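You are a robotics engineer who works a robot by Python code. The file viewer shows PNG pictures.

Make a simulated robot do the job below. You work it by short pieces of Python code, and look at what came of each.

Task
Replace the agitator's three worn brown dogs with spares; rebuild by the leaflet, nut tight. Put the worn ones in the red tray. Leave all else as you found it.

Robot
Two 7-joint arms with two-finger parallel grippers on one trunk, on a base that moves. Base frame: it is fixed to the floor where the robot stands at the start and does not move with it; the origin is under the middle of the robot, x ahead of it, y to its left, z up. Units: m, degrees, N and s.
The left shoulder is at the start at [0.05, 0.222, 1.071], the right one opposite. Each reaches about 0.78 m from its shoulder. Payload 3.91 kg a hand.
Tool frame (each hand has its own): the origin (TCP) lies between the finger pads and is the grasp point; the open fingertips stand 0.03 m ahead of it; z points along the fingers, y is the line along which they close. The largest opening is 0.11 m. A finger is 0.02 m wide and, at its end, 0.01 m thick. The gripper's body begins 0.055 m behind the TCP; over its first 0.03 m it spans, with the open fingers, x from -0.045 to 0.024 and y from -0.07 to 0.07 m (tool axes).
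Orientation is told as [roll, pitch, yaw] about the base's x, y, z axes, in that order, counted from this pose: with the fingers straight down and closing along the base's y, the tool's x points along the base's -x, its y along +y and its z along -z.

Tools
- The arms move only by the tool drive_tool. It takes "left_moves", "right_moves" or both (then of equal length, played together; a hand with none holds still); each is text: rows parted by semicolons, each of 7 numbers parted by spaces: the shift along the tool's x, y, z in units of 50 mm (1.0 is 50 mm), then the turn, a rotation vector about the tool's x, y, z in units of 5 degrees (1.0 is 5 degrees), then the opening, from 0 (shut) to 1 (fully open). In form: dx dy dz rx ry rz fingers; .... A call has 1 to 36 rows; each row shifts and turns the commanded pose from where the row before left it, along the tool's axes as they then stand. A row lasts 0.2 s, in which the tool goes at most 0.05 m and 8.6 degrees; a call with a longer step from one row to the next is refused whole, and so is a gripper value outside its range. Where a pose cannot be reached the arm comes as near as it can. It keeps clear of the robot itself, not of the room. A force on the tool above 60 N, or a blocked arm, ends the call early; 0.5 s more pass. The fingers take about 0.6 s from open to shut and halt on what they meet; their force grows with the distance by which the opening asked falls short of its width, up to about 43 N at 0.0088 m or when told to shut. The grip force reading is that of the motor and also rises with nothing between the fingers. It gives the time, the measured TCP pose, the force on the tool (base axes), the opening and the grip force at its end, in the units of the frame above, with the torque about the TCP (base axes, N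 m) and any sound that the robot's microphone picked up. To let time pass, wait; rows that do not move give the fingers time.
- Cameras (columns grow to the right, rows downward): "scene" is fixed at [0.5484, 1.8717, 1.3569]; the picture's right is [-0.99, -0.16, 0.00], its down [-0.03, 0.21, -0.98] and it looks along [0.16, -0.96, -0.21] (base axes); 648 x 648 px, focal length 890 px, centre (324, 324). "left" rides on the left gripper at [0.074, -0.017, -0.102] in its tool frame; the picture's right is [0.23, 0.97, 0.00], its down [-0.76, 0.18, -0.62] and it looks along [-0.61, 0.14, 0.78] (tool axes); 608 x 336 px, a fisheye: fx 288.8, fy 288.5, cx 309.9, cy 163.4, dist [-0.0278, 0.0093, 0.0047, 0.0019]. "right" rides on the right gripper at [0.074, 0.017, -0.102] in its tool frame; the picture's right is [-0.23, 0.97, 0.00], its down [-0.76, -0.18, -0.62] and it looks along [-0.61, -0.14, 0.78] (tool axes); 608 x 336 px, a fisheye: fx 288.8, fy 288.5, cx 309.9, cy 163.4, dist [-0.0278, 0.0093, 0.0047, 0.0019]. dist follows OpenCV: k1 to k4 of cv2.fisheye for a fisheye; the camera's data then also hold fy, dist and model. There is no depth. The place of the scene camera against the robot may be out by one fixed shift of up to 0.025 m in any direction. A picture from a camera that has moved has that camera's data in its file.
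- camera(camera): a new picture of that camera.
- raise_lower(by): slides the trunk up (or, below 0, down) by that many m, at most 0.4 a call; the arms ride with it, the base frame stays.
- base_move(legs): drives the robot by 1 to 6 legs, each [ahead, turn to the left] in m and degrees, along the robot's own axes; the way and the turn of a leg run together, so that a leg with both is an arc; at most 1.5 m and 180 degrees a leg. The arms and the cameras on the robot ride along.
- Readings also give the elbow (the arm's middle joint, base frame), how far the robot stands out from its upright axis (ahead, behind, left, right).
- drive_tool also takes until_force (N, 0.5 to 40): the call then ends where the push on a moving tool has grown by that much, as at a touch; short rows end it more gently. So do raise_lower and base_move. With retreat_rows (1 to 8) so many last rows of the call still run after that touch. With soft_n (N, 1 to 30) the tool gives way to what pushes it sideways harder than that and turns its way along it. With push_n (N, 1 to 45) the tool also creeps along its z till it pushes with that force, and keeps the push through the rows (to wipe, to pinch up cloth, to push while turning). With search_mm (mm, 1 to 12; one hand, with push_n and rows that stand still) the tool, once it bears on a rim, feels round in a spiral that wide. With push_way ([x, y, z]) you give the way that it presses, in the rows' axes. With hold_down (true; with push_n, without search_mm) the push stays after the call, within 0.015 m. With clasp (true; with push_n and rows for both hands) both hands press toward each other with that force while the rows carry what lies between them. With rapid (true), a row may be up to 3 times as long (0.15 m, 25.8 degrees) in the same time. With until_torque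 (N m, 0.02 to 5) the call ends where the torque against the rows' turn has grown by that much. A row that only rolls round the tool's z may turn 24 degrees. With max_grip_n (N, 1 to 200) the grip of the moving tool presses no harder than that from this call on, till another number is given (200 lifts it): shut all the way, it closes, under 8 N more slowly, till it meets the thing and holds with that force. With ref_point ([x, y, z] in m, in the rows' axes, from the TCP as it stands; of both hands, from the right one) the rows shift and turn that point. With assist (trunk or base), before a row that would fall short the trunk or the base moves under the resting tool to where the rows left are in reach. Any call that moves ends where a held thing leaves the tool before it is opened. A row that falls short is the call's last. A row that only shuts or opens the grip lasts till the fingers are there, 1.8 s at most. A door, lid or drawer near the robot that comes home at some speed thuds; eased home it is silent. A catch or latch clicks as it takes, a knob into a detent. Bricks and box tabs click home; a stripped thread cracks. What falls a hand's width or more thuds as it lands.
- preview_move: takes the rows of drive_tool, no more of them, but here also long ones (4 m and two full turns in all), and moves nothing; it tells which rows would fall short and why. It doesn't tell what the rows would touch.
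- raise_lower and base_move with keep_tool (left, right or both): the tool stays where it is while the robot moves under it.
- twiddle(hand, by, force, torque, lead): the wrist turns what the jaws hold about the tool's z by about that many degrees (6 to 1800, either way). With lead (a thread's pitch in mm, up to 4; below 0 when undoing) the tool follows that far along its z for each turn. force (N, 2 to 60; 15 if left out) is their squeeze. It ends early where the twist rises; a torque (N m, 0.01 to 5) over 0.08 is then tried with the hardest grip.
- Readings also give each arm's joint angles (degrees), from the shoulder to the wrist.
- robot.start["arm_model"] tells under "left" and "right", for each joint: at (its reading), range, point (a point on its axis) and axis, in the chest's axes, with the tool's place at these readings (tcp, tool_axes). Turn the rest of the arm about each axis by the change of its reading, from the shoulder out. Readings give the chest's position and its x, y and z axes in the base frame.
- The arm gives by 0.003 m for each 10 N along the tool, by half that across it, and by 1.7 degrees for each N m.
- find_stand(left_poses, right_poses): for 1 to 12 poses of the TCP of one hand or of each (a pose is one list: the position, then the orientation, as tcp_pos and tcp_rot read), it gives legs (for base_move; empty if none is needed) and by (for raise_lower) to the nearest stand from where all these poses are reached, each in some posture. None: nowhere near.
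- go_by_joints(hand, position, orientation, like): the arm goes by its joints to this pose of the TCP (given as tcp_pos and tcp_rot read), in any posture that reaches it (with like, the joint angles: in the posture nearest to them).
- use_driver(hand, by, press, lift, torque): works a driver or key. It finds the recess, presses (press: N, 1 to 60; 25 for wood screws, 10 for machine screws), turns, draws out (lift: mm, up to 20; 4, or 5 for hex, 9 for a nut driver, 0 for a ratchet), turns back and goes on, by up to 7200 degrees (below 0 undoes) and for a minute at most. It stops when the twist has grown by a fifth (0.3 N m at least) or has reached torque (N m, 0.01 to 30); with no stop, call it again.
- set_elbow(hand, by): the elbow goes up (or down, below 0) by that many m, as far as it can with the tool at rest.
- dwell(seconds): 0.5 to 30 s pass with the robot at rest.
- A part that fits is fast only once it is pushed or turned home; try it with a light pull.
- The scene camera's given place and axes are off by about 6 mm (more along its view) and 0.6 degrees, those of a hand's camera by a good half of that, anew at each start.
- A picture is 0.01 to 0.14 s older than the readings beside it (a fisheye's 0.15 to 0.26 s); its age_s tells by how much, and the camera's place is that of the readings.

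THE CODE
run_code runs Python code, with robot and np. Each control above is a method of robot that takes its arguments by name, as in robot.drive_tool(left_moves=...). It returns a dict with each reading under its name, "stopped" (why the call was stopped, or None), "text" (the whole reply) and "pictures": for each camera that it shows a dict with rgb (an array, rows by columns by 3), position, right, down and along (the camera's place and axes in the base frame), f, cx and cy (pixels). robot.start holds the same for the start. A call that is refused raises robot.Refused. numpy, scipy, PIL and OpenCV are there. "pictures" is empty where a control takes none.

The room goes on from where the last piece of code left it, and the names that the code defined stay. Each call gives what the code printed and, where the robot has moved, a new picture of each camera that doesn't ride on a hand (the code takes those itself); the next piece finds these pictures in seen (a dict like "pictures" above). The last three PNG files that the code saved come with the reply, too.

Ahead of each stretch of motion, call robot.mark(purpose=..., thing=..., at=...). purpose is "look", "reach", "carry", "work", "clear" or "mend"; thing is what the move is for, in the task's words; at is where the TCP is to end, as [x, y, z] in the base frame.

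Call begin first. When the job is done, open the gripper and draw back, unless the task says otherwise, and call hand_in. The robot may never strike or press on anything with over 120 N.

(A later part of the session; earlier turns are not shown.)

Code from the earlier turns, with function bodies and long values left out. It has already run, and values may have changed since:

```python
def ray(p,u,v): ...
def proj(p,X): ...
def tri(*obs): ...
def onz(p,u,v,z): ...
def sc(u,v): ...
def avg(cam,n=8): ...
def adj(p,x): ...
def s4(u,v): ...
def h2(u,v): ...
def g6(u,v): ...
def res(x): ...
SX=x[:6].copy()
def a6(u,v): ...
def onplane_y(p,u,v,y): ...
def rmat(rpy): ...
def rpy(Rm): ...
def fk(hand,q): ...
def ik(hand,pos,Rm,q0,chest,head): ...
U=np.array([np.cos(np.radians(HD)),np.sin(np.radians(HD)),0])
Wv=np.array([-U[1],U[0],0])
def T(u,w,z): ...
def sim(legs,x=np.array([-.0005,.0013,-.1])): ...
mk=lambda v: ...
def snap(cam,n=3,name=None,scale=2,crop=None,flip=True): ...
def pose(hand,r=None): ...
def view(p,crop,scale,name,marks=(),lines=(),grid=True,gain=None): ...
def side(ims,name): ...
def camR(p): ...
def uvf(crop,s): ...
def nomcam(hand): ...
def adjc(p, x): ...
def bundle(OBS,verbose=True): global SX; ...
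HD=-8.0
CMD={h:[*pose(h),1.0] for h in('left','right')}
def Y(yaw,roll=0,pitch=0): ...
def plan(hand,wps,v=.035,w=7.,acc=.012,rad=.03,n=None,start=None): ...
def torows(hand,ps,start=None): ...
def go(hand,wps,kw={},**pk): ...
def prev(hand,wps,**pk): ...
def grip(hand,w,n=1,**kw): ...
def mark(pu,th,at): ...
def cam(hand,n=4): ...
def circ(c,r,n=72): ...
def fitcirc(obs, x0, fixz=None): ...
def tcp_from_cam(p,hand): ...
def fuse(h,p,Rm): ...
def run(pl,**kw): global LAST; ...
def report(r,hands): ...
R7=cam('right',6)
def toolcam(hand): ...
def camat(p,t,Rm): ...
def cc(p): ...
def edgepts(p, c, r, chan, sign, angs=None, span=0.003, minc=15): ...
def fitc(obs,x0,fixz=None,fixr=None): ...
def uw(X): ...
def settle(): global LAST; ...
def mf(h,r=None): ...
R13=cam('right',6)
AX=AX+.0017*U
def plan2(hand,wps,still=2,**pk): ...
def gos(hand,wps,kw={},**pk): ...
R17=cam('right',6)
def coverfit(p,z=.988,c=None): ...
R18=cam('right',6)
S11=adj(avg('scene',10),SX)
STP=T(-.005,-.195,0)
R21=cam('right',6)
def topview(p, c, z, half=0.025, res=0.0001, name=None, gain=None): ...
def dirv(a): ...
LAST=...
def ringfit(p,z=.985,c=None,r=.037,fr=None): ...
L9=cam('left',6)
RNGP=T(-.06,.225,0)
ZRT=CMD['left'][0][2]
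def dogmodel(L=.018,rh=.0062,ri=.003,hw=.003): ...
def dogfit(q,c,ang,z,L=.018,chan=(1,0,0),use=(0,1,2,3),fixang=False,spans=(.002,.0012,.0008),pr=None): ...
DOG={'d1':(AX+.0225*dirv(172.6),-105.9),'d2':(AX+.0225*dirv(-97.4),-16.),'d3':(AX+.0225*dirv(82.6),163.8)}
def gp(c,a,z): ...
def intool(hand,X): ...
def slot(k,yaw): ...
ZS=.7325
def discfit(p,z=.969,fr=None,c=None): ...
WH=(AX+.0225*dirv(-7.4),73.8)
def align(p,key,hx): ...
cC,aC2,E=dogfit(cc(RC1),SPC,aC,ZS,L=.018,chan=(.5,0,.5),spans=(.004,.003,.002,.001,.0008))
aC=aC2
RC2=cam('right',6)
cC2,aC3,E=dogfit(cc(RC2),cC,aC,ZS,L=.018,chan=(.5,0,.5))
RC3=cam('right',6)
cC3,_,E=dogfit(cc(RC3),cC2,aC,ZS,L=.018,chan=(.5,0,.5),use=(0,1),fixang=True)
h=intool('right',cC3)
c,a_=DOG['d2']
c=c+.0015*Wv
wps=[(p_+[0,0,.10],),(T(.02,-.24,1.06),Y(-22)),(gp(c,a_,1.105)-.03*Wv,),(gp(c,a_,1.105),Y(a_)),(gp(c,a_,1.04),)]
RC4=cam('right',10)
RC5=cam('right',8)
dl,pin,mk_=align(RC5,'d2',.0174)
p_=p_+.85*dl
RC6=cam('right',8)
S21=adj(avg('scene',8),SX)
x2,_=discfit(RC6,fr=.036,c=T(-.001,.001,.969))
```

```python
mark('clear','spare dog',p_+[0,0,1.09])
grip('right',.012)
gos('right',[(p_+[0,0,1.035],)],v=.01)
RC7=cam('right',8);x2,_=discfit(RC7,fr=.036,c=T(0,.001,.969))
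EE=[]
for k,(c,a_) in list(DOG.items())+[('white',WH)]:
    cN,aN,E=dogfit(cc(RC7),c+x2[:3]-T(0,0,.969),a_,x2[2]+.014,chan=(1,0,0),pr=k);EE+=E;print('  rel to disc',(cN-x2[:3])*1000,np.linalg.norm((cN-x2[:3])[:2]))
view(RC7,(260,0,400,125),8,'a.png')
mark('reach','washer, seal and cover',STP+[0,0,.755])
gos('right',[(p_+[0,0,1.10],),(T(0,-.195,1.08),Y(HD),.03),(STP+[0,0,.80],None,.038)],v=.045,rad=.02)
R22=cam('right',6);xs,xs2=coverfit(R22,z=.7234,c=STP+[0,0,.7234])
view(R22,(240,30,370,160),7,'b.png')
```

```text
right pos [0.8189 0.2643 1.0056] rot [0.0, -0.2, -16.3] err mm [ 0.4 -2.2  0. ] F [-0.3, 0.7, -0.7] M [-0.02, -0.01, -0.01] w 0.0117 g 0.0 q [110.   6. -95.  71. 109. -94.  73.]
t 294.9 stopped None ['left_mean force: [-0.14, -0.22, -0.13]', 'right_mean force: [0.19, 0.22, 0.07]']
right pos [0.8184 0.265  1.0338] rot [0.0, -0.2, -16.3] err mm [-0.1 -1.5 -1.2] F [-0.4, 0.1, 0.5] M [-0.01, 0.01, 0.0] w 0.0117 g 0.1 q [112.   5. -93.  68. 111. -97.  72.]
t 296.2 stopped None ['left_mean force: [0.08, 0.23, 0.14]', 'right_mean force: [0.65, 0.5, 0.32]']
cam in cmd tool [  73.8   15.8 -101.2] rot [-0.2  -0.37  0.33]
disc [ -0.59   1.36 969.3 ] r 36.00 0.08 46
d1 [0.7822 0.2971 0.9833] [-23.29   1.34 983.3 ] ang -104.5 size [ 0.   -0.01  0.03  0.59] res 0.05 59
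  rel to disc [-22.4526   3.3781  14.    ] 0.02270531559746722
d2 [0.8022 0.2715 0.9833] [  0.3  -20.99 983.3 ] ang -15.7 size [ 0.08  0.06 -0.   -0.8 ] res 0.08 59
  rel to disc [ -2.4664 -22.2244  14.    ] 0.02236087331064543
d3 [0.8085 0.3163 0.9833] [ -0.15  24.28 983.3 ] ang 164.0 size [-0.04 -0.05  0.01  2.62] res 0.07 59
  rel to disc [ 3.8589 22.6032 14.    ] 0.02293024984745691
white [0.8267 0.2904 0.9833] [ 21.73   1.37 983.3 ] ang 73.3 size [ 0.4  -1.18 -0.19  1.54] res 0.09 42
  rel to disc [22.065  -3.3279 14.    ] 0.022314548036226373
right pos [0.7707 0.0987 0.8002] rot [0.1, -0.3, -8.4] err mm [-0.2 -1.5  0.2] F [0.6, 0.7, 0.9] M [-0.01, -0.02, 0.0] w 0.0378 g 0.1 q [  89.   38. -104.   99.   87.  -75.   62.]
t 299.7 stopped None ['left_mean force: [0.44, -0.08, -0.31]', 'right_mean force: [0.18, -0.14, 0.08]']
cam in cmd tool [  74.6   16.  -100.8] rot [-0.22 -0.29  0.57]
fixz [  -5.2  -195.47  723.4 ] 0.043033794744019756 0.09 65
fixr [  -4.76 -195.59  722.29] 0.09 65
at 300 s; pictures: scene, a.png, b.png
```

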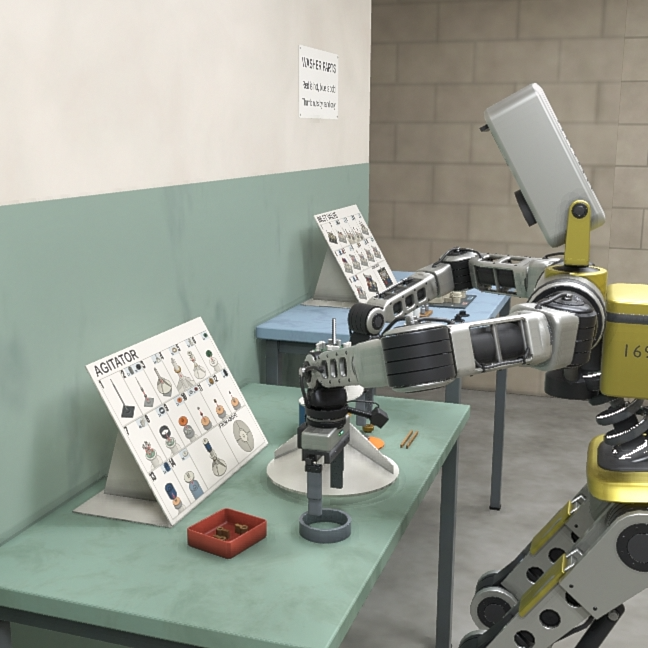

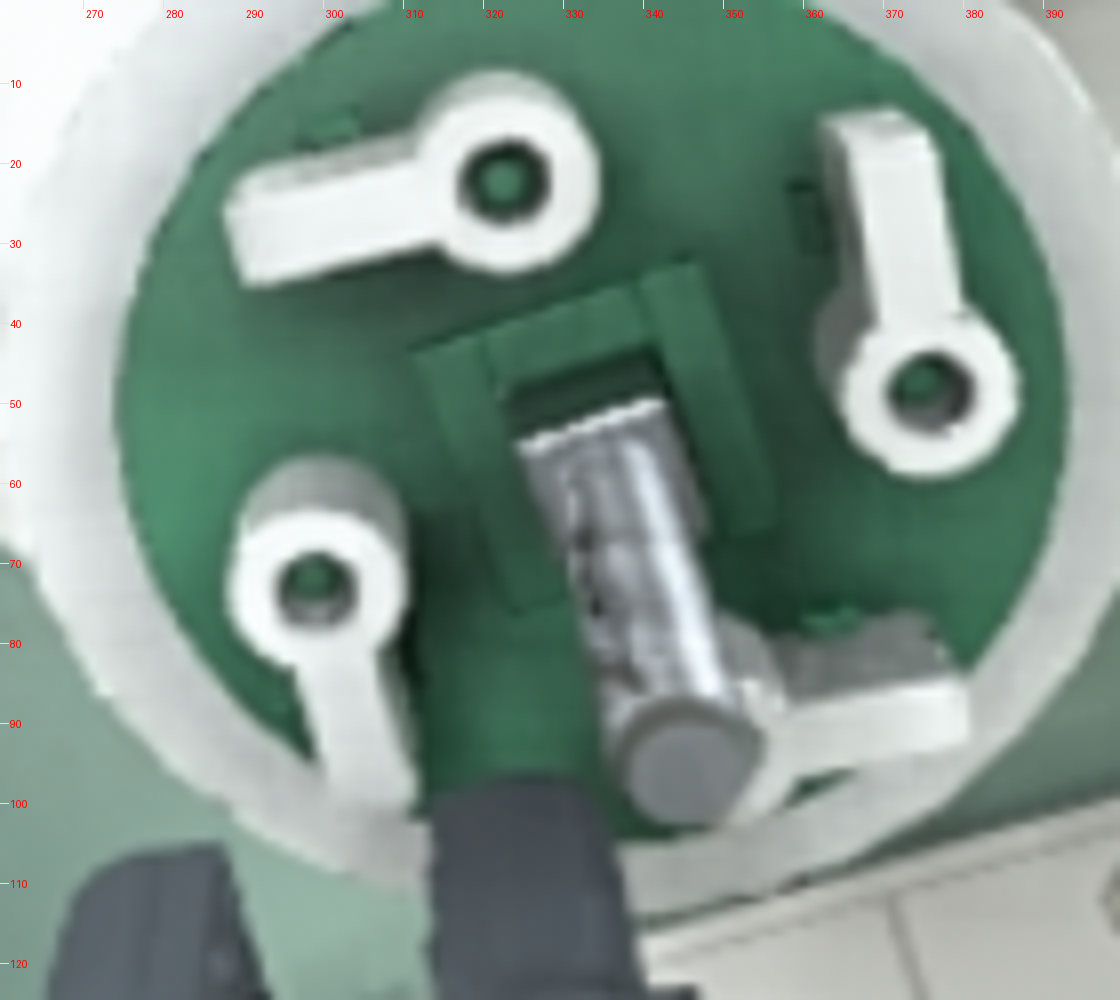

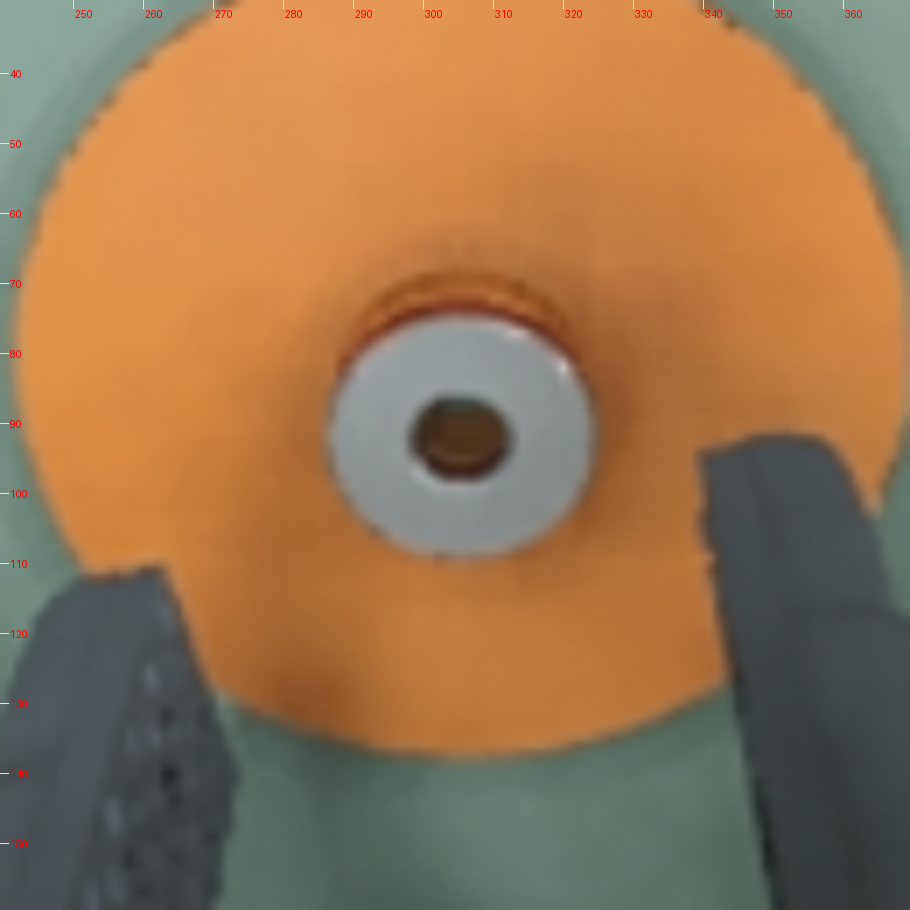

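```python
L22=cam('left',6);xr=ringfit(L22,z=ZRT-.015,c=RNGP+[0,0,ZRT-.015])
rp=np.array([xr[0],xr[1],0])-.0003*U
mark('reach','grey ring',rp+[0,0,ZRT])
go('left',[(rp+[0,0,ZRT],None,.102)],v=.02)
grip('left',0,max_grip_n=25)
L23=cam('left',6);xr=ringfit(L23,z=ZRT-.015,c=RNGP+[0,0,ZRT-.015]);ro=intool('left',xr[:3]);print(ro)
tgt=T(.0005,.0003,0)-(xr[:3]-CMD['left'][0])*[1,1,0]
mark('carry','grey ring',tgt+[0,0,1.0])
gos('left',[(rp+[0,0,1.09],),(tgt+[0,0,1.10],),(tgt+[0,0,1.03],)],v=.04,rad=.02)
L24=cam('left',8);q=cc(L24)
xr=ringfit(L24,z=1.015,c=T(0,0,1.015));xd,e_=discfit(L24)
cs=[]
for k,(c,a_) in DOG.items():
    cN,aN,E=dogfit(q,c+.0005*U,a_,.983,chan=(1,0,0),pr=k);cs.append(cN)
view(L24,(215,20,400,200),5.5,'a.png',marks=e_)
```

```text
cam in cmd tool [  73.1  -16.7 -102.7] rot [ 0.22 -0.01  0.1 ]
ring fixz [-58.56 224.35 741.6 ] 0.03730657227752433 0.18 72
left pos [0.7796 0.5238 0.7574] rot [0.2, 0.3, -8.3] err mm [-0.8  0.9  0.8] F [0.2, 0.1, 0.2] M [0.0, 0.01, 0.0] w 0.1022 g 0.1 q [  89.   57. -113.  108.   82.  -67.   52.]
t 300.9 stopped None []
left pos [0.7796 0.5239 0.7572] rot [0.2, 0.3, -8.3] err mm [-0.8  1.   0.6] F [0.1, -0.1, 0.1] M [-0.04, 0.02, 0.01] w 0.085 g 23.8 q [  89.   57. -113.  108.   82.  -67.   52.]
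t 301.8 stopped None ['left_mean force: [-0.19, -0.04, 0.18]', 'right_mean force: [-0.02, 0.2, 0.12]']
cam in cmd tool [  73.8  -16.1 -102. ] rot [0.25 0.08 0.21]
ring fixz [-58.19 224.37 741.6 ] 0.03743166559544096 0.15 64
[-0.67  0.02 15.  ]
left pos [0.8058 0.2921 1.031 ] rot [0.2, 0.2, -8.3] err mm [ 0.9 -0.4  1. ] F [0.2, 0.1, -0.8] M [-0.03, 0.01, 0.02] w 0.085 g 23.7 q [115.  17. -97.  81. 114. -95.  63.]
t 306.3 stopped None ['left_mean force: [-0.17, -0.26, -0.2]', 'right_mean force: [-0.09, 0.24, 0.26]']
cam in cmd tool [  73.   -16.7 -102.6] rot [0.25 0.   0.16]
ring fixz [   0.64    0.33 1015.  ] 0.03738764264074821 0.15 49
disc [ -0.8  -0.8 969. ] r 36.18 0.27 51
d1 [0.7824 0.2954 0.983 ] [-22.84  -0.26 983.  ] ang -102.5 size [-0.18  0.11 -0.42  0.  ] res 0.09 37
d2 [0.8021 0.2696 0.983 ] [  0.46 -22.84 983.  ] ang -15.4 size [ 0.02 -0.03 -0.02 -0.76] res 0.12 56
d3 [0.8086 0.314  0.983 ] [  0.27  22.01 983.  ] ang 162.5 size [-0.06  0.08 -0.03  1.43] res 0.12 60
at 306 s; pictures: scene, a.png
```

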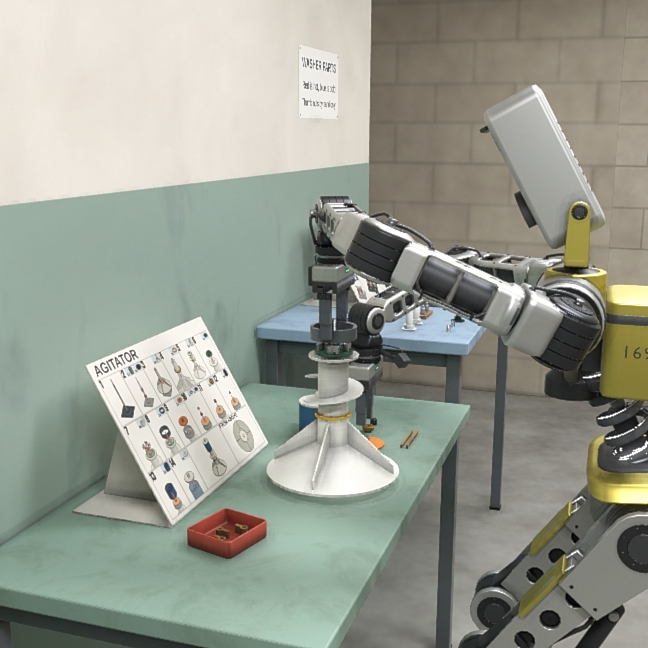

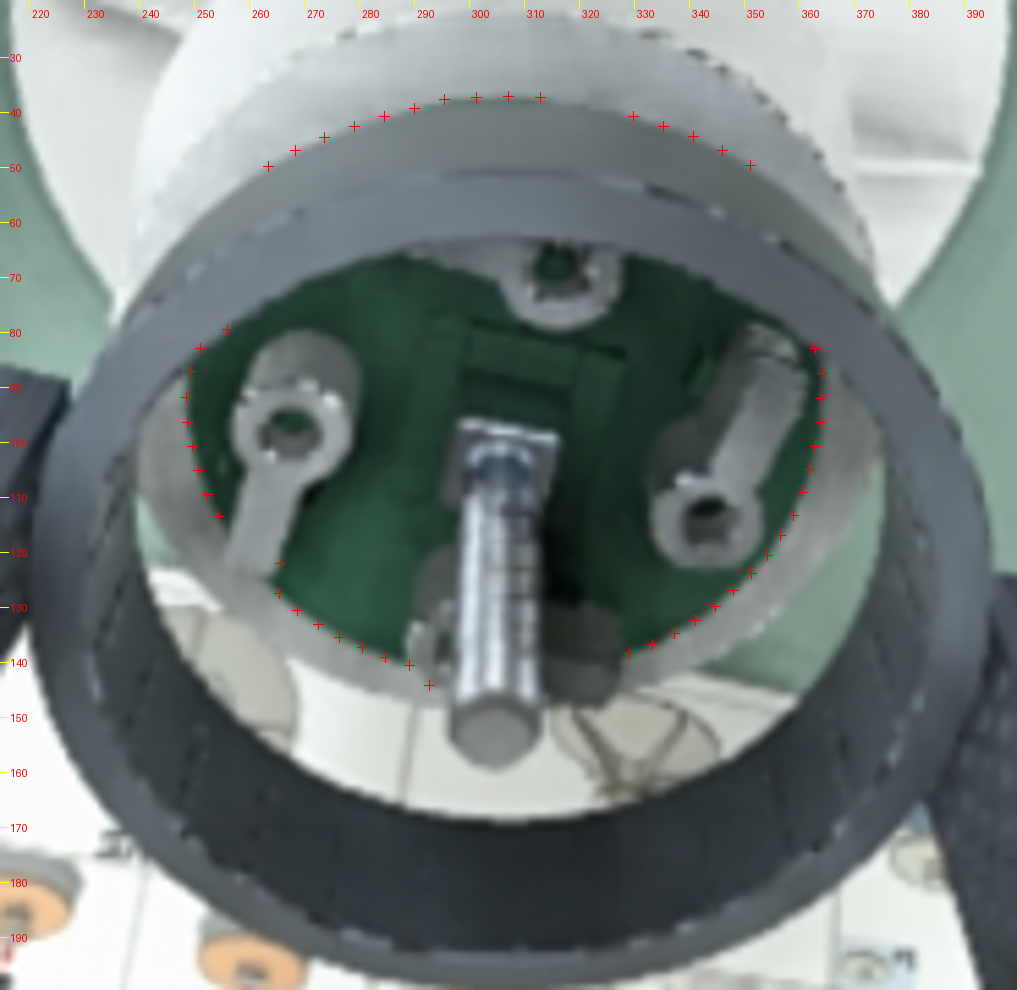

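```python
p_=(CMD['left'][0]-.0004*U-.0009*Wv)*[1,1,0]
gos('left',[(p_+[0,0,1.011],)],v=.008)
L25=cam('left',8);q=cc(L25)
xr=ringfit(L25,z=.996,c=T(0,0,.996))
e_=edgepts(q,T(0,0,.969),.036,[1,0,0],-1,minc=30,span=.003,angs=np.arange(-125,115,4));xd,m,k=fitc([(q,e_)],[*AX[:2],.969,.036],fixz=.969);print('disc',uw(xd),xd[3],m,k)
for k in('d2','d3'):dogfit(q,DOG[k][0]+.0005*U,DOG[k][1],.983,chan=(1,0,0),pr=k)
view(L25,(215,20,400,200),5.5,'a.png',marks=e_)
```

```text
left pos [0.8039 0.2919 1.0107] rot [0.2, 0.2, -8.3] err mm [-0.5  0.2 -0.3] F [-0.5, 1.0, 0.0] M [-0.04, 0.01, 0.02] w 0.085 g 23.5 q [113.  17. -97.  83. 112. -93.  64.]
t 307.4 stopped None ['left_mean force: [0.3, -0.25, -0.71]', 'right_mean force: [-0.18, -0.37, -0.25]']
cam in cmd tool [  72.5  -15.9 -102.3] rot [ 0.25 -0.02  0.26]
ring fixz [  0.21  -0.55 996.  ] 0.03729809358521694 0.15 69
disc [ -0.15  -0.07 969.  ] 0.03574664713062079 0.06 41
d2 [0.8024 0.2703 0.983 ] [  0.69 -22.13 983.  ] ang -16.1 size [-0.09 -0.04  0.1   2.13] res 0.12 58
d3 [0.8087 0.3146 0.983 ] [  0.3   22.69 983.  ] ang 163.3 size [-0.03 -0.03  0.05  0.78] res 0.08 58
at 307 s; pictures: scene, a.png
```

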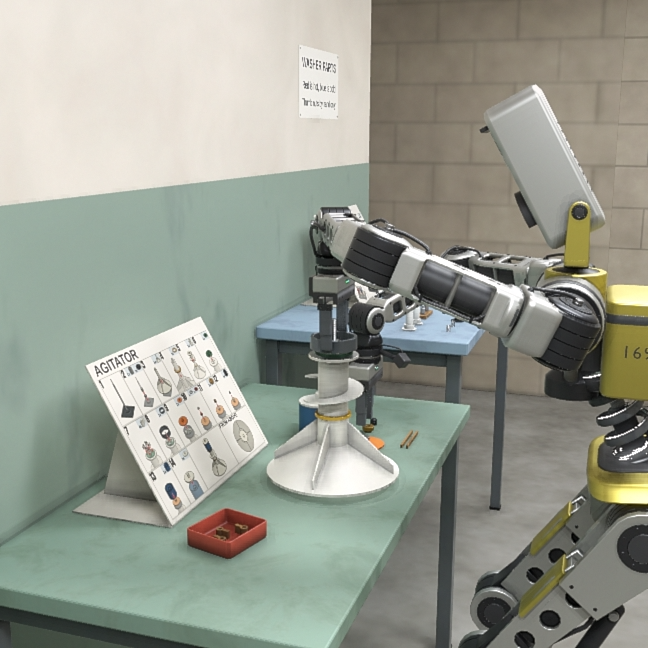

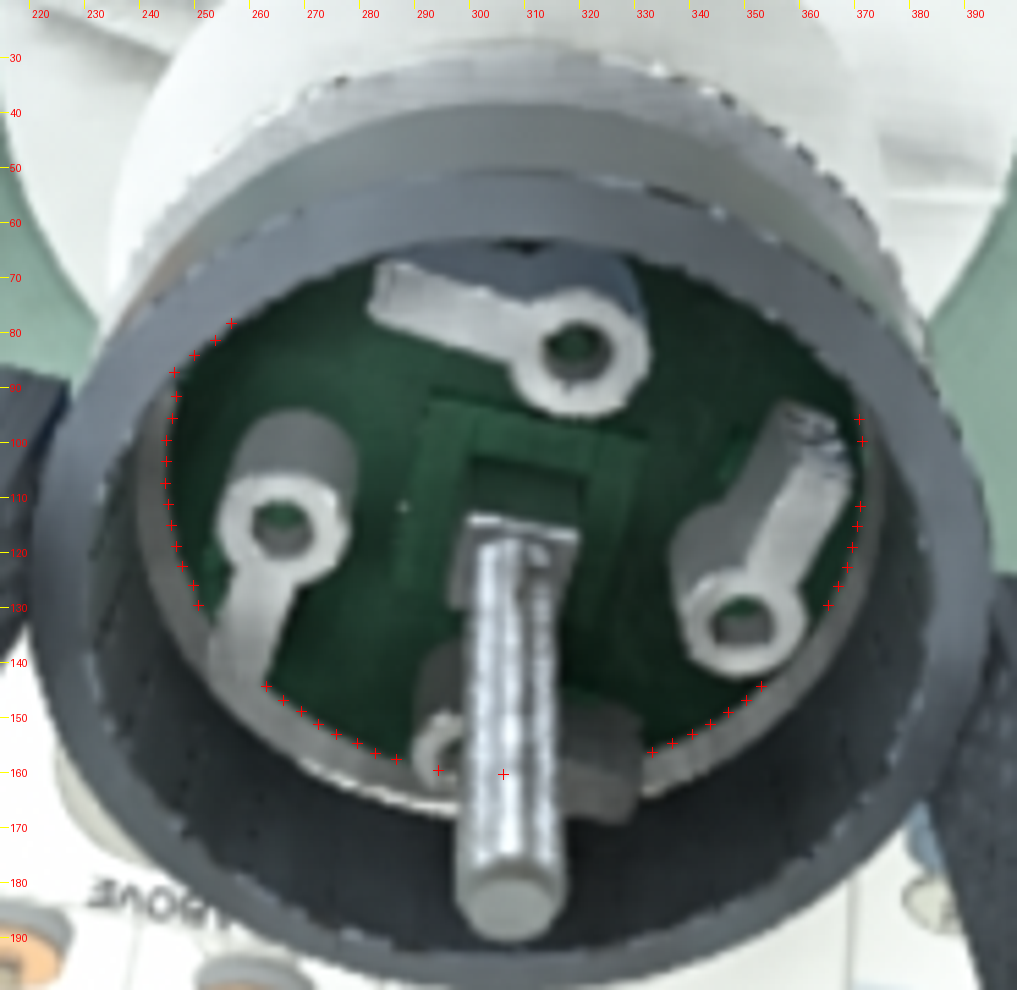

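```python
p_=p_+.0002*U+.0004*Wv
mark('work','grey ring',p_+[0,0,1.0])
r=go('left',[(p_+[0,0,1.009],),(p_+[0,0,.995],)],v=.002,rad=.001,kw=dict(until_force=3))
L26=cam('left',8);S22=adj(avg('scene',10),SX);q=cc(L26);z=CMD['left'][0][2]
xr=ringfit(L26,z=z-.015,c=T(0,0,z-.015))
for k in('d2','d3'):dogfit(q,DOG[k][0]+.0005*U,DOG[k][1],z-.017,chan=(1,0,0),pr=k)
side([view(S11,(300,315,370,370),12,None),view(S22,(300,315,370,370),12,None)],'a.png');side([view(L9,(215,20,400,200),4.5,None),view(L26,(215,20,400,200),4.5,None)],'b.png')
```

```text
left pos [0.8054 0.2918 0.9998] rot [0.2, 0.2, -8.3] err mm [ 0.8 -0.3  0. ] F [-0.1, -0.2, 0.9] M [-0.01, 0.0, 0.02] w 0.085 g 24.0 q [112.  17. -98.  84. 111. -92.  65.]
t 309.6 stopped stopped in row 8 (left hand): the force on the tool changed by as much as was asked; the commanded pose now lies on the row's line, as far along as the tool got []
cam in cmd tool [  73.7  -16.4 -102.5] rot [0.35 0.05 0.13]
ring fixz [  0.49  -0.14 984.8 ] 0.03734251090118352 0.14 70
d2 [0.8031 0.2701 0.9828] [  1.42 -22.2  982.8 ] ang -16.1 size [-0.07 -0.02  0.09  0.24] res 0.09 59
d3 [0.8097 0.3149 0.9828] [  1.22  23.09 982.8 ] ang 163.9 size [ 0.01  0.08 -0.01  0.81] res 0.08 60
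at 310 s; pictures: scene, a.png, b.png
```

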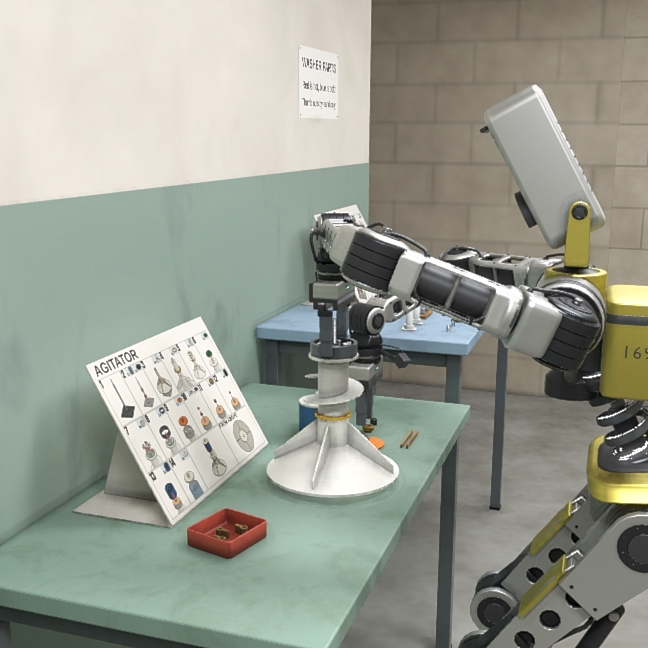

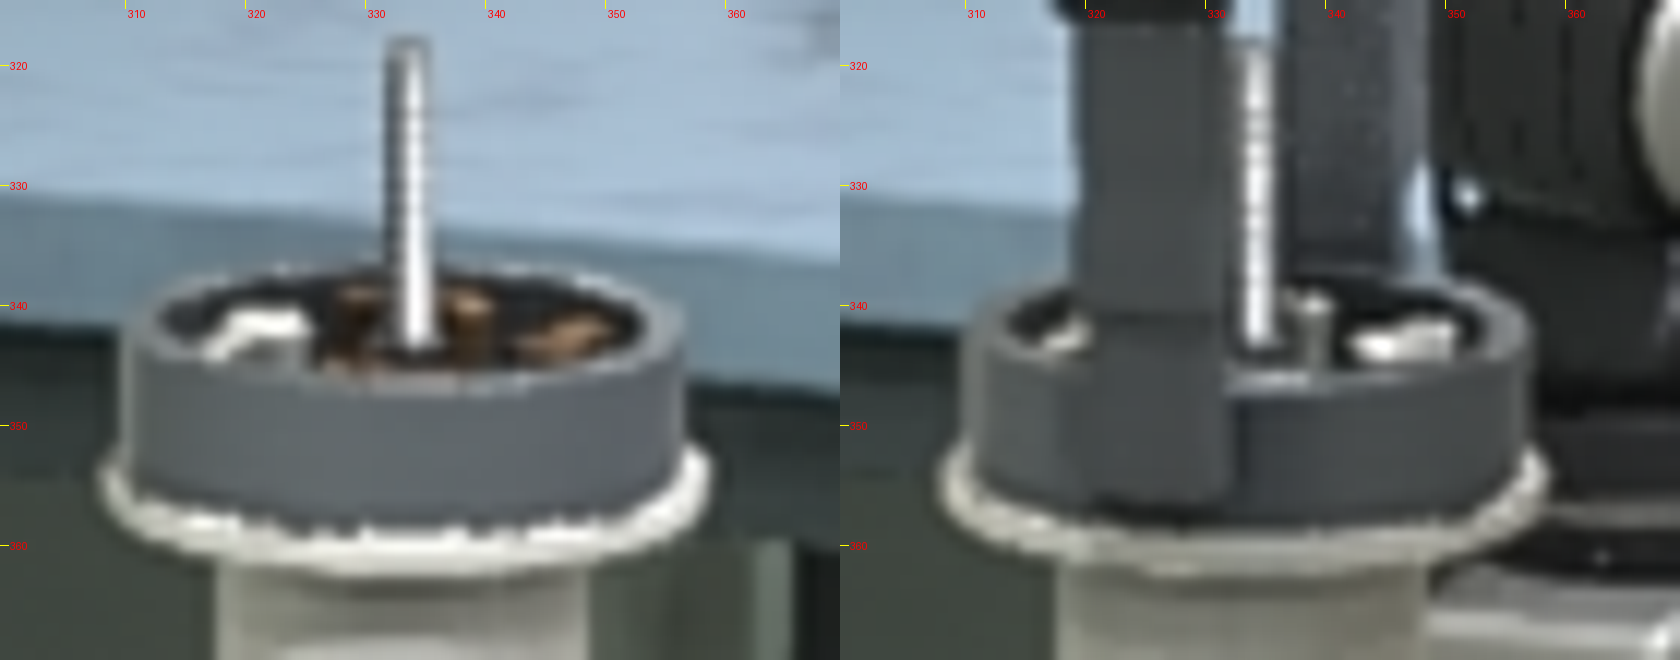

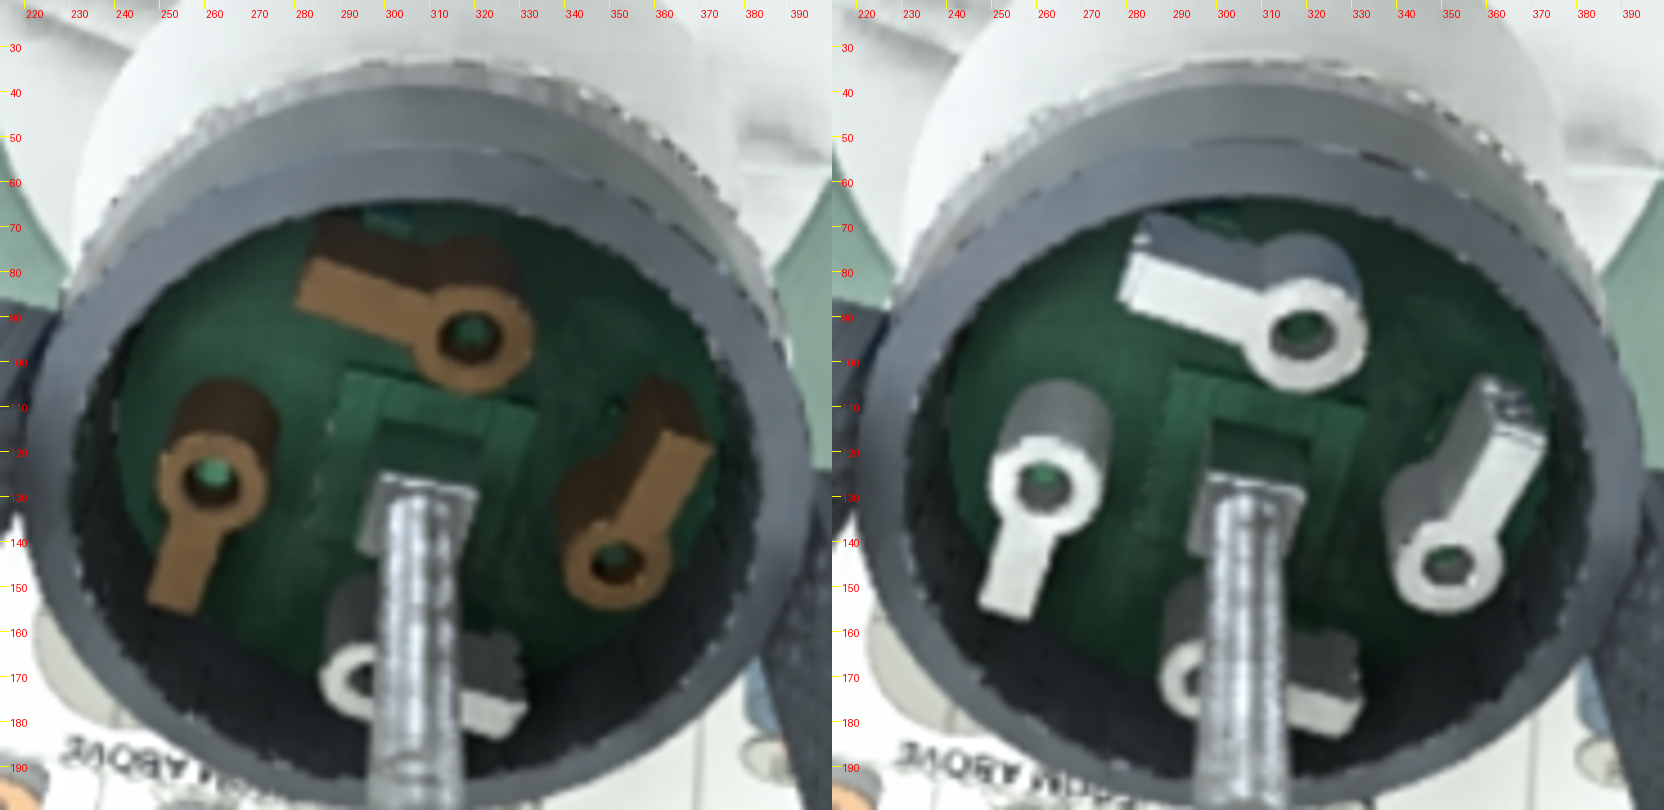

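```python
p_=CMD['left'][0]+.0006*U;R_=CMD['left'][1]
PARK=T(-.12,.25,1.15)
mark('clear','grey ring',PARK)
run({'left':[(p_,R_,0.),(p_,R_,0.),(p_,R_,.102/.11),(p_,R_,.102/.11),(p_,R_,.102/.11)]})
go('left',[(p_*[1,1,0]+[0,0,1.11],),(PARK,)],v=.035,rad=.03)
R23=cam('right',6);xs,xs2=coverfit(R23,z=.7234,c=STP+[0,0,.7234])
sp=(xs[:3]+xs2[:3])/2;print(sp)
mark('reach','washer, seal and cover',sp+[0,0,.0315])
gos('right',[(sp+[0,0,.0315],None,.034)],v=.015)
R24=cam('right',6);xs,xs2=coverfit(R24,z=.7234,c=STP+[0,0,.7234]);print(intool('right',xs2[:3]))
S23=adj(avg('scene',8),SX)
side([view(R21,(260,70,350,190),6,None),view(R24,(260,70,350,190),6,None),view(S23,(300,315,370,370),11,None)],'a.png')
```

```text
left pos [0.8054 0.2918 0.9997] rot [0.2, 0.3, -8.3] err mm [ 0.2 -0.2 -0.1] F [0.4, 0.0, -0.1] M [-0.01, -0.03, 0.02] w 0.102 g 0.1 q [112.  17. -98.  84. 111. -92.  65.]
t 310.8 stopped None ['left_mean force: [0.08, -0.03, 0.17]', 'right_mean force: [-0.22, 0.03, -0.13]']
left pos [0.7247 0.5575 1.1507] rot [0.1, 0.2, -8.3] err mm [0.9 0.1 0.7] F [0.5, 0.5, 0.5] M [0.02, -0.01, -0.01] w 0.102 g 0.0 q [ 146.   58. -107.  100.  125. -115.   45.]
t 314.0 stopped None []
cam in cmd tool [  74.6   16.  -101.3] rot [-0.22 -0.29  0.58]
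fixz [  -5.38 -195.41  723.4 ] 0.04302215374759791 0.07 65
fixr [  -4.92 -195.53  722.24] 0.07 65
[0.7707 0.0997 0.7228]
right pos [0.771  0.0988 0.7561] rot [0.1, -0.2, -8.4] err mm [ 0.3 -0.9  1.8] F [-0.3, -0.1, 0.5] M [-0.01, 0.02, 0.02] w 0.0347 g 0.1 q [  86.   37. -108.   96.   84.  -70.   62.]
t 315.4 stopped None ['left_mean force: [-0.02, 0.29, -0.21]', 'right_mean force: [0.13, 0.48, -0.15]']
cam in cmd tool [  73.7   15.8 -101. ] rot [-0.28 -0.29  0.5 ]
fixz [  -5.85 -194.95  723.4 ] 0.04283963370686032 0.07 58
fixr [  -5.09 -195.14  721.97] 0.07 58
[-0.06  0.33 32.36]
at 315 s; pictures: scene, a.png
```

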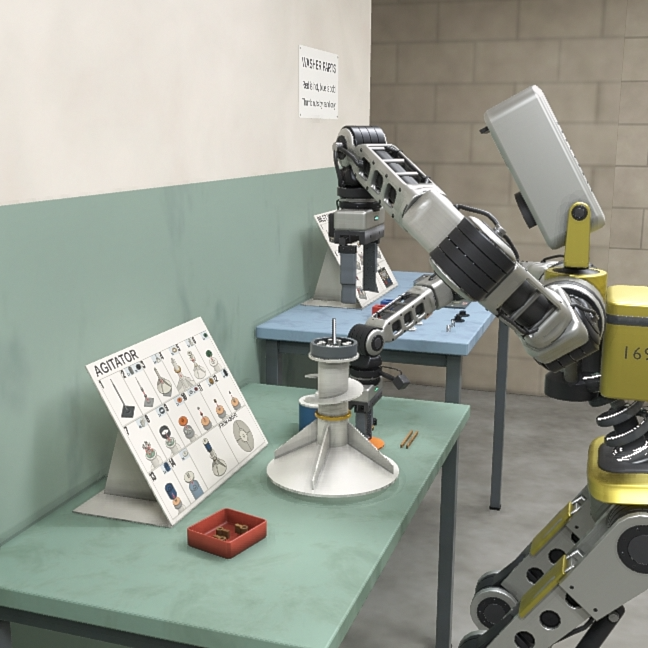

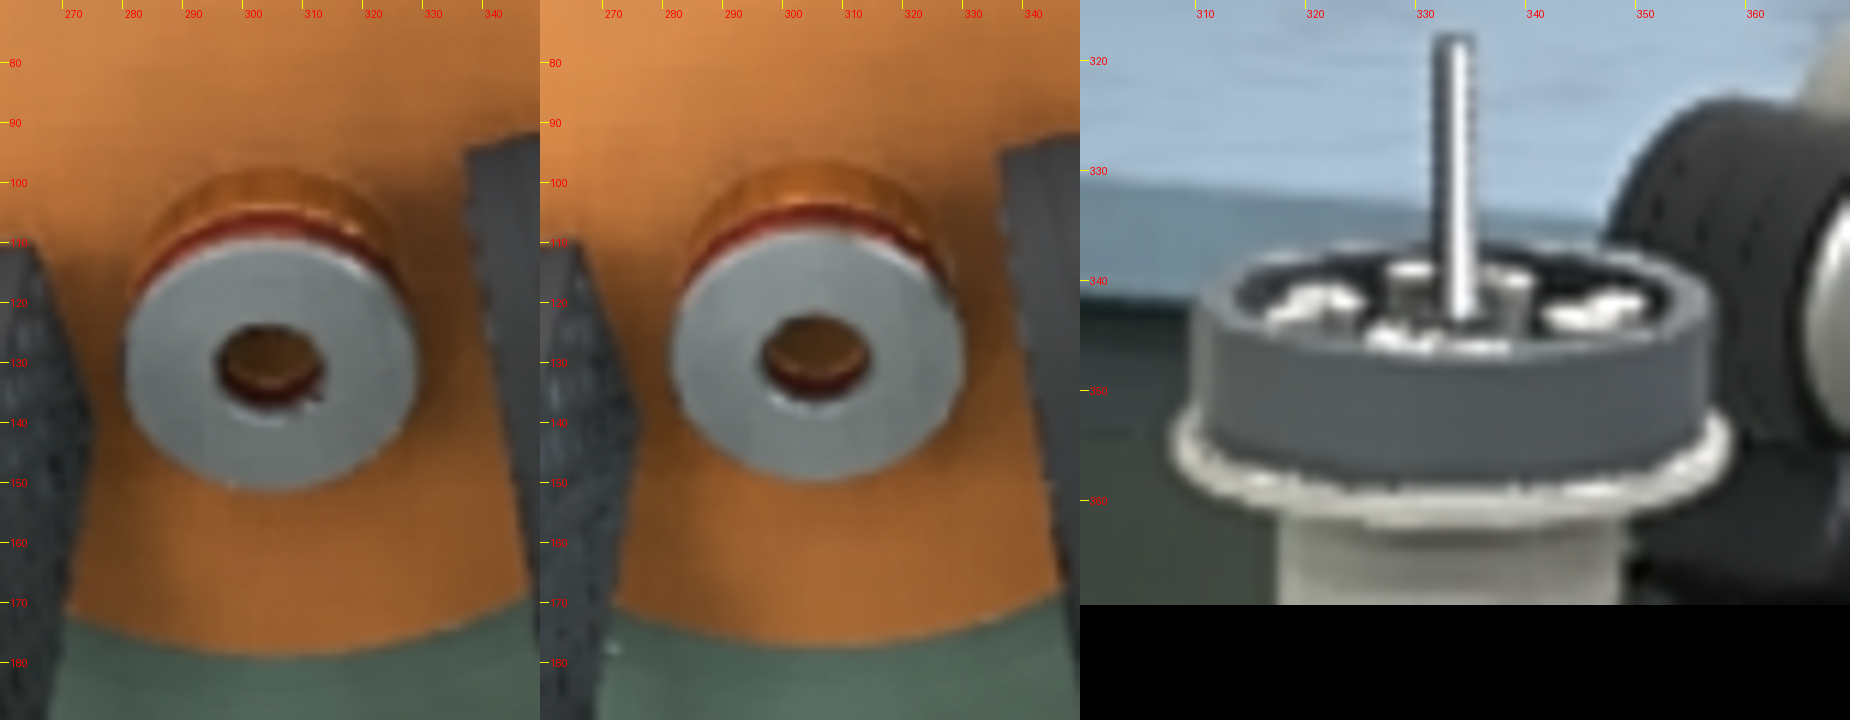

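```python
grip('right',0,max_grip_n=40)
R25=cam('right',6);xs,xs2=coverfit(R25,z=.722,c=STP+[0,0,.722]);so=intool('right',xs2[:3]);print(so)
tgt=T(-.0005,.001,0)-(xs2[:3]-CMD['right'][0])*[1,1,0]
mark('carry','washer, seal and cover',tgt+[0,0,1.021])
p_=CMD['right'][0]*[1,1,0]
gos('right',[(p_+[0,0,1.10],),(tgt+[0,0,1.10],),(tgt+[0,0,1.073],)],v=.04,rad=.025)
R26=cam('right',10);L27=cam('left',10);S24=adj(avg('scene',12),SX);q=cc(R26)
view(R26,(215,0,395,150),6,'a.png',lines=[proj(q,circ(T(-.0005,.001,.985),.0373)),proj(q,circ(T(-.0005,.001,.985),.043))])
c0=proj(cc(L27),T(0,0,1.02)).astype(int);print(c0)
side([view(L27,(c0[0]-55,c0[1]-55,c0[0]+55,c0[1]+55),8,None),view(S24,(300,290,370,370),11,None)],'b.png')
```

```text
right pos [0.771  0.0987 0.7559] rot [0.0, -0.2, -8.4] err mm [ 0.3 -1.   1.6] F [0.7, -0.7, -0.7] M [0.0, -0.03, 0.02] w 0.0231 g 43.1 q [  86.   37. -108.   96.   84.  -70.   62.]
t 316.0 stopped None ['left_mean force: [0.0, 0.24, -0.42]', 'right_mean force: [-0.09, -0.01, -0.19]']
cam in cmd tool [  73.7   15.7 -100.8] rot [-0.29 -0.29  0.49]
fixz [  -4.95 -195.88  722.  ] 0.043376131134508465 0.08 58
fixr [  -5.08 -195.85  722.24] 0.08 58
[-0.07 -0.37 32.08]
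right pos [0.8055 0.2912 1.0742] rot [0.1, -0.2, -8.4] err mm [ 0.8 -2.5  1.2] F [-0.4, 0.0, 0.0] M [-0.04, 0.0, 0.01] w 0.0231 g 42.3 q [118.   1. -94.  63. 116. -99.  64.]
t 320.2 stopped None ['left_mean force: [0.19, 0.04, -0.03]', 'right_mean force: [-0.12, 0.17, -0.6]']
cam in cmd tool [  74.4   15.2 -100.6] rot [-0.15 -0.37  0.52]
cam in cmd tool [  72.2  -17.2 -104. ] rot [0.32 0.04 0.21]
[ 81 130]
at 320 s; pictures: scene, a.png, b.png
```

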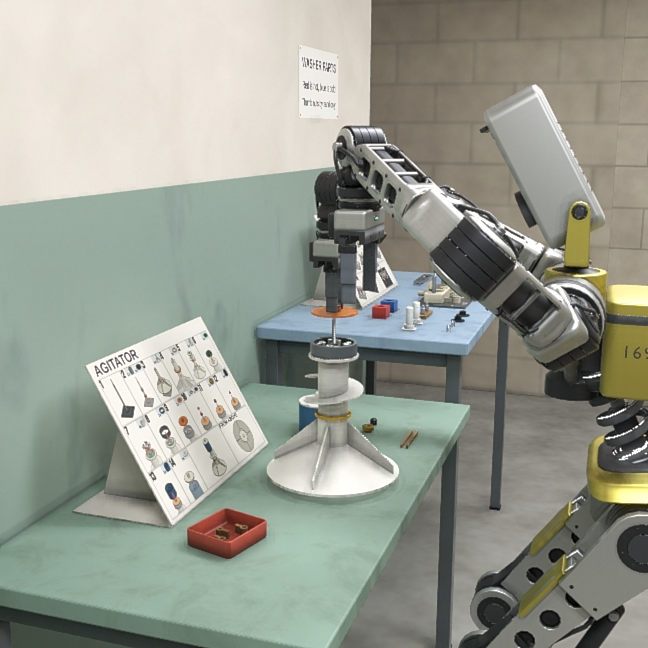

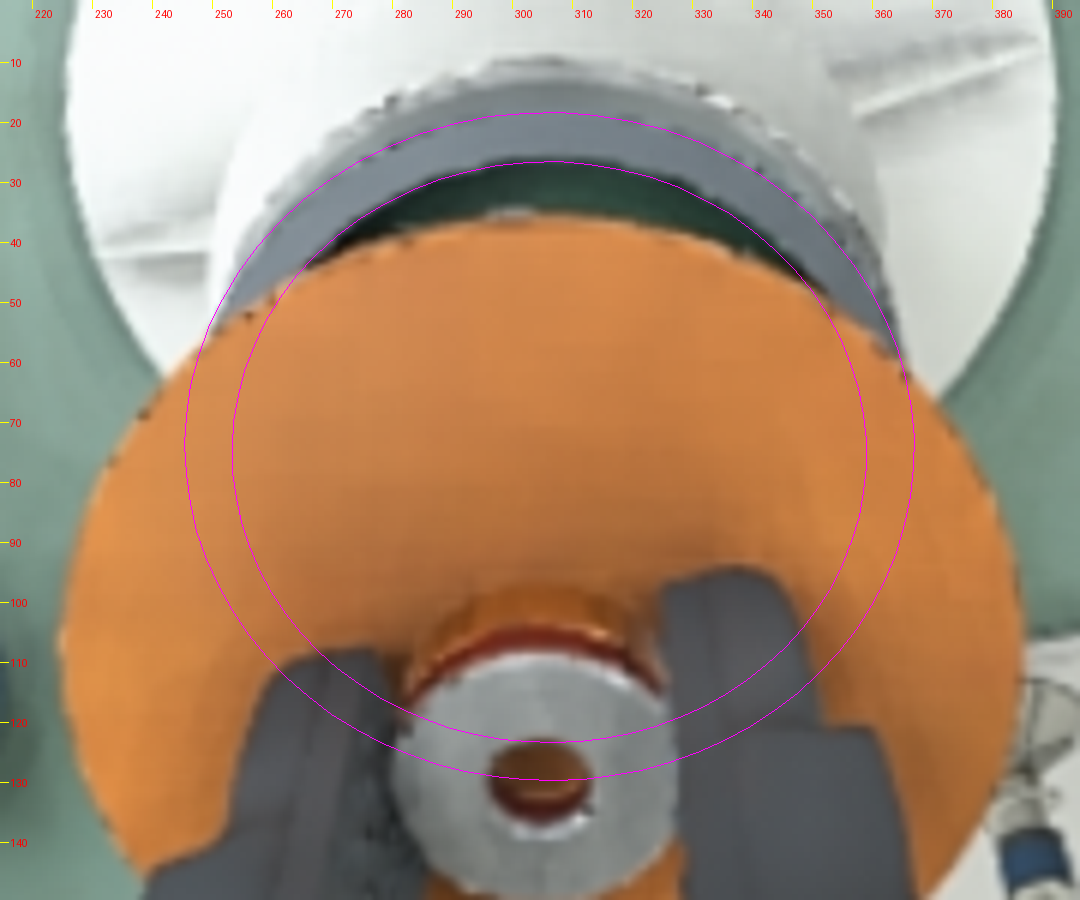

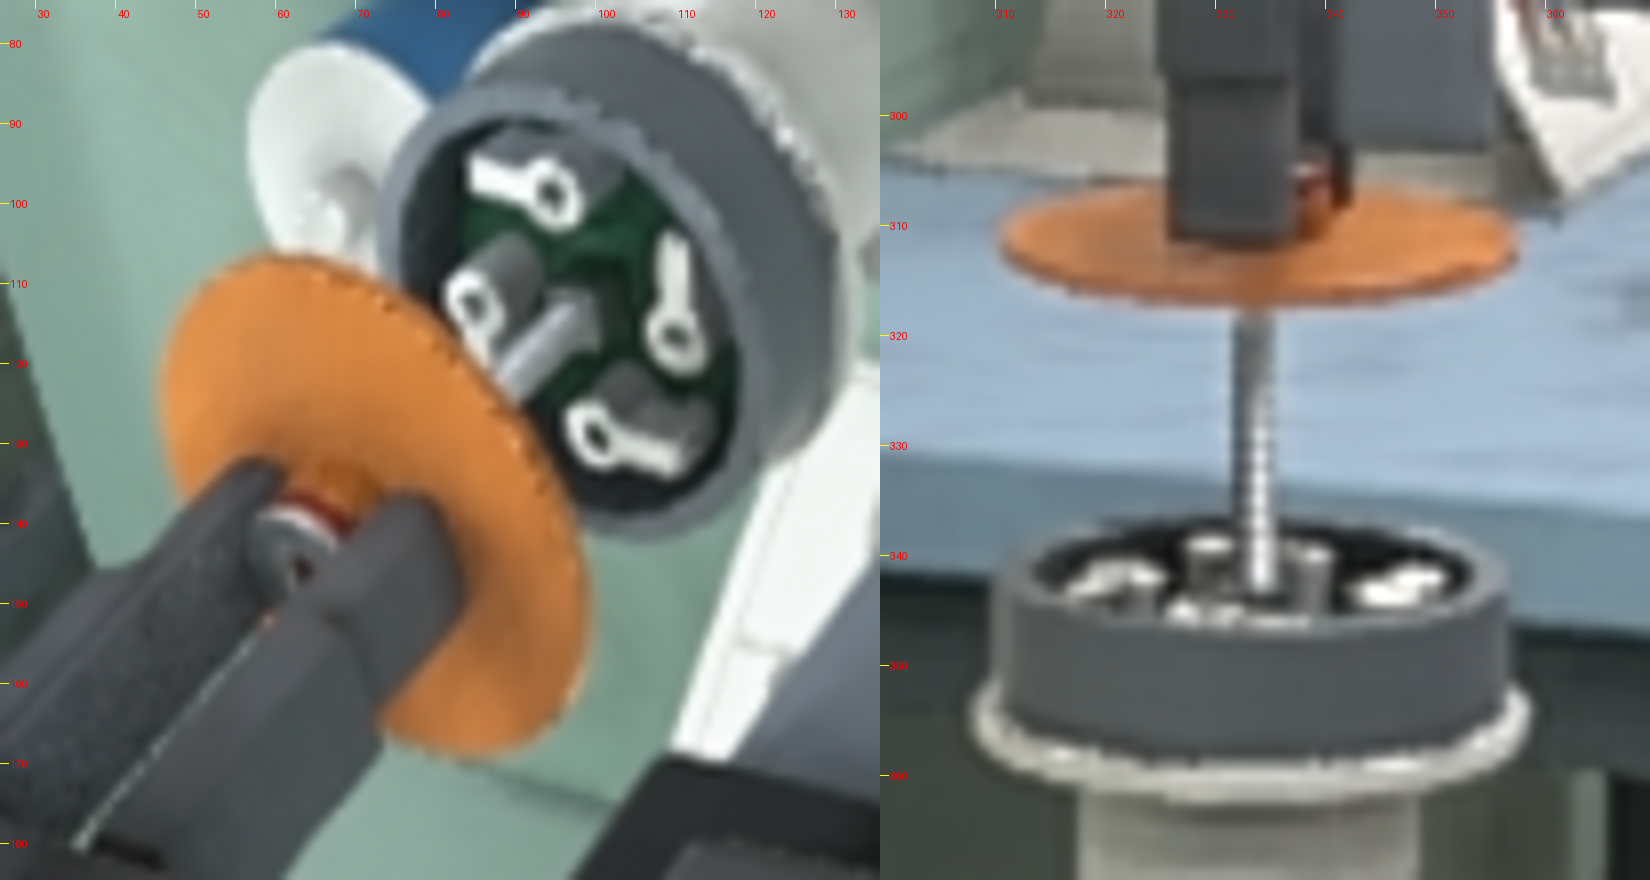

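```python
q=cc(R26)
e_=edgepts(q,T(-.0005,.001,.985),.0373,[.4,0,.6],-1,minc=20,span=.003,angs=np.arange(122,232,2.5));x,m,k=fitc([(q,e_)],[*AX[:2],.985,.0373],fixz=.985,fixr=.0373);print('ring',uw(x),m,k)
xc,xc2=coverfit(R26,z=1.041,c=T(0,0,1.041))
def skirt(p):
    q=cc(p);e_=edgepts(q,T(0,0,.735),.124,[1,0,0],1,minc=30,span=.008,angs=np.r_[np.arange(48,125,2),np.arange(-150,-62,2)]);x,m,k=fitc([(q,e_)],[*AX[:2],.735,.124],fixz=.735);return uw(x),round(x[3],4),m,k
for n,p in dict(R7=R7,R13=R13,R17=R17,R18=R18,R26=R26).items():print(n,skirt(p))
view(R26,(215,0,395,80),8,'a.png',marks=e_)
```

```text
ring [ -0.92   1.69 985.  ] 0.1 36
fixz [  -0.79    1.21 1041.  ] 0.043185623622841486 0.11 56
fixr [  -0.6     1.16 1040.65] 0.11 56
R7 (array([  0.33,  -3.05, 735.  ]), np.float64(0.1262), 0.19, 48)
R13 (array([  0.21,  -2.36, 735.  ]), np.float64(0.1261), 0.18, 48)
R17 (array([ -1.99,  -1.67, 735.  ]), np.float64(0.1267), 0.18, 46)
R18 (array([ -0.97,  -0.12, 735.  ]), np.float64(0.1264), 0.15, 47)
R26 (array([ -2.08,  -0.12, 735.  ]), np.float64(0.126), 0.15, 45)
at 320 s; pictures: a.png
```

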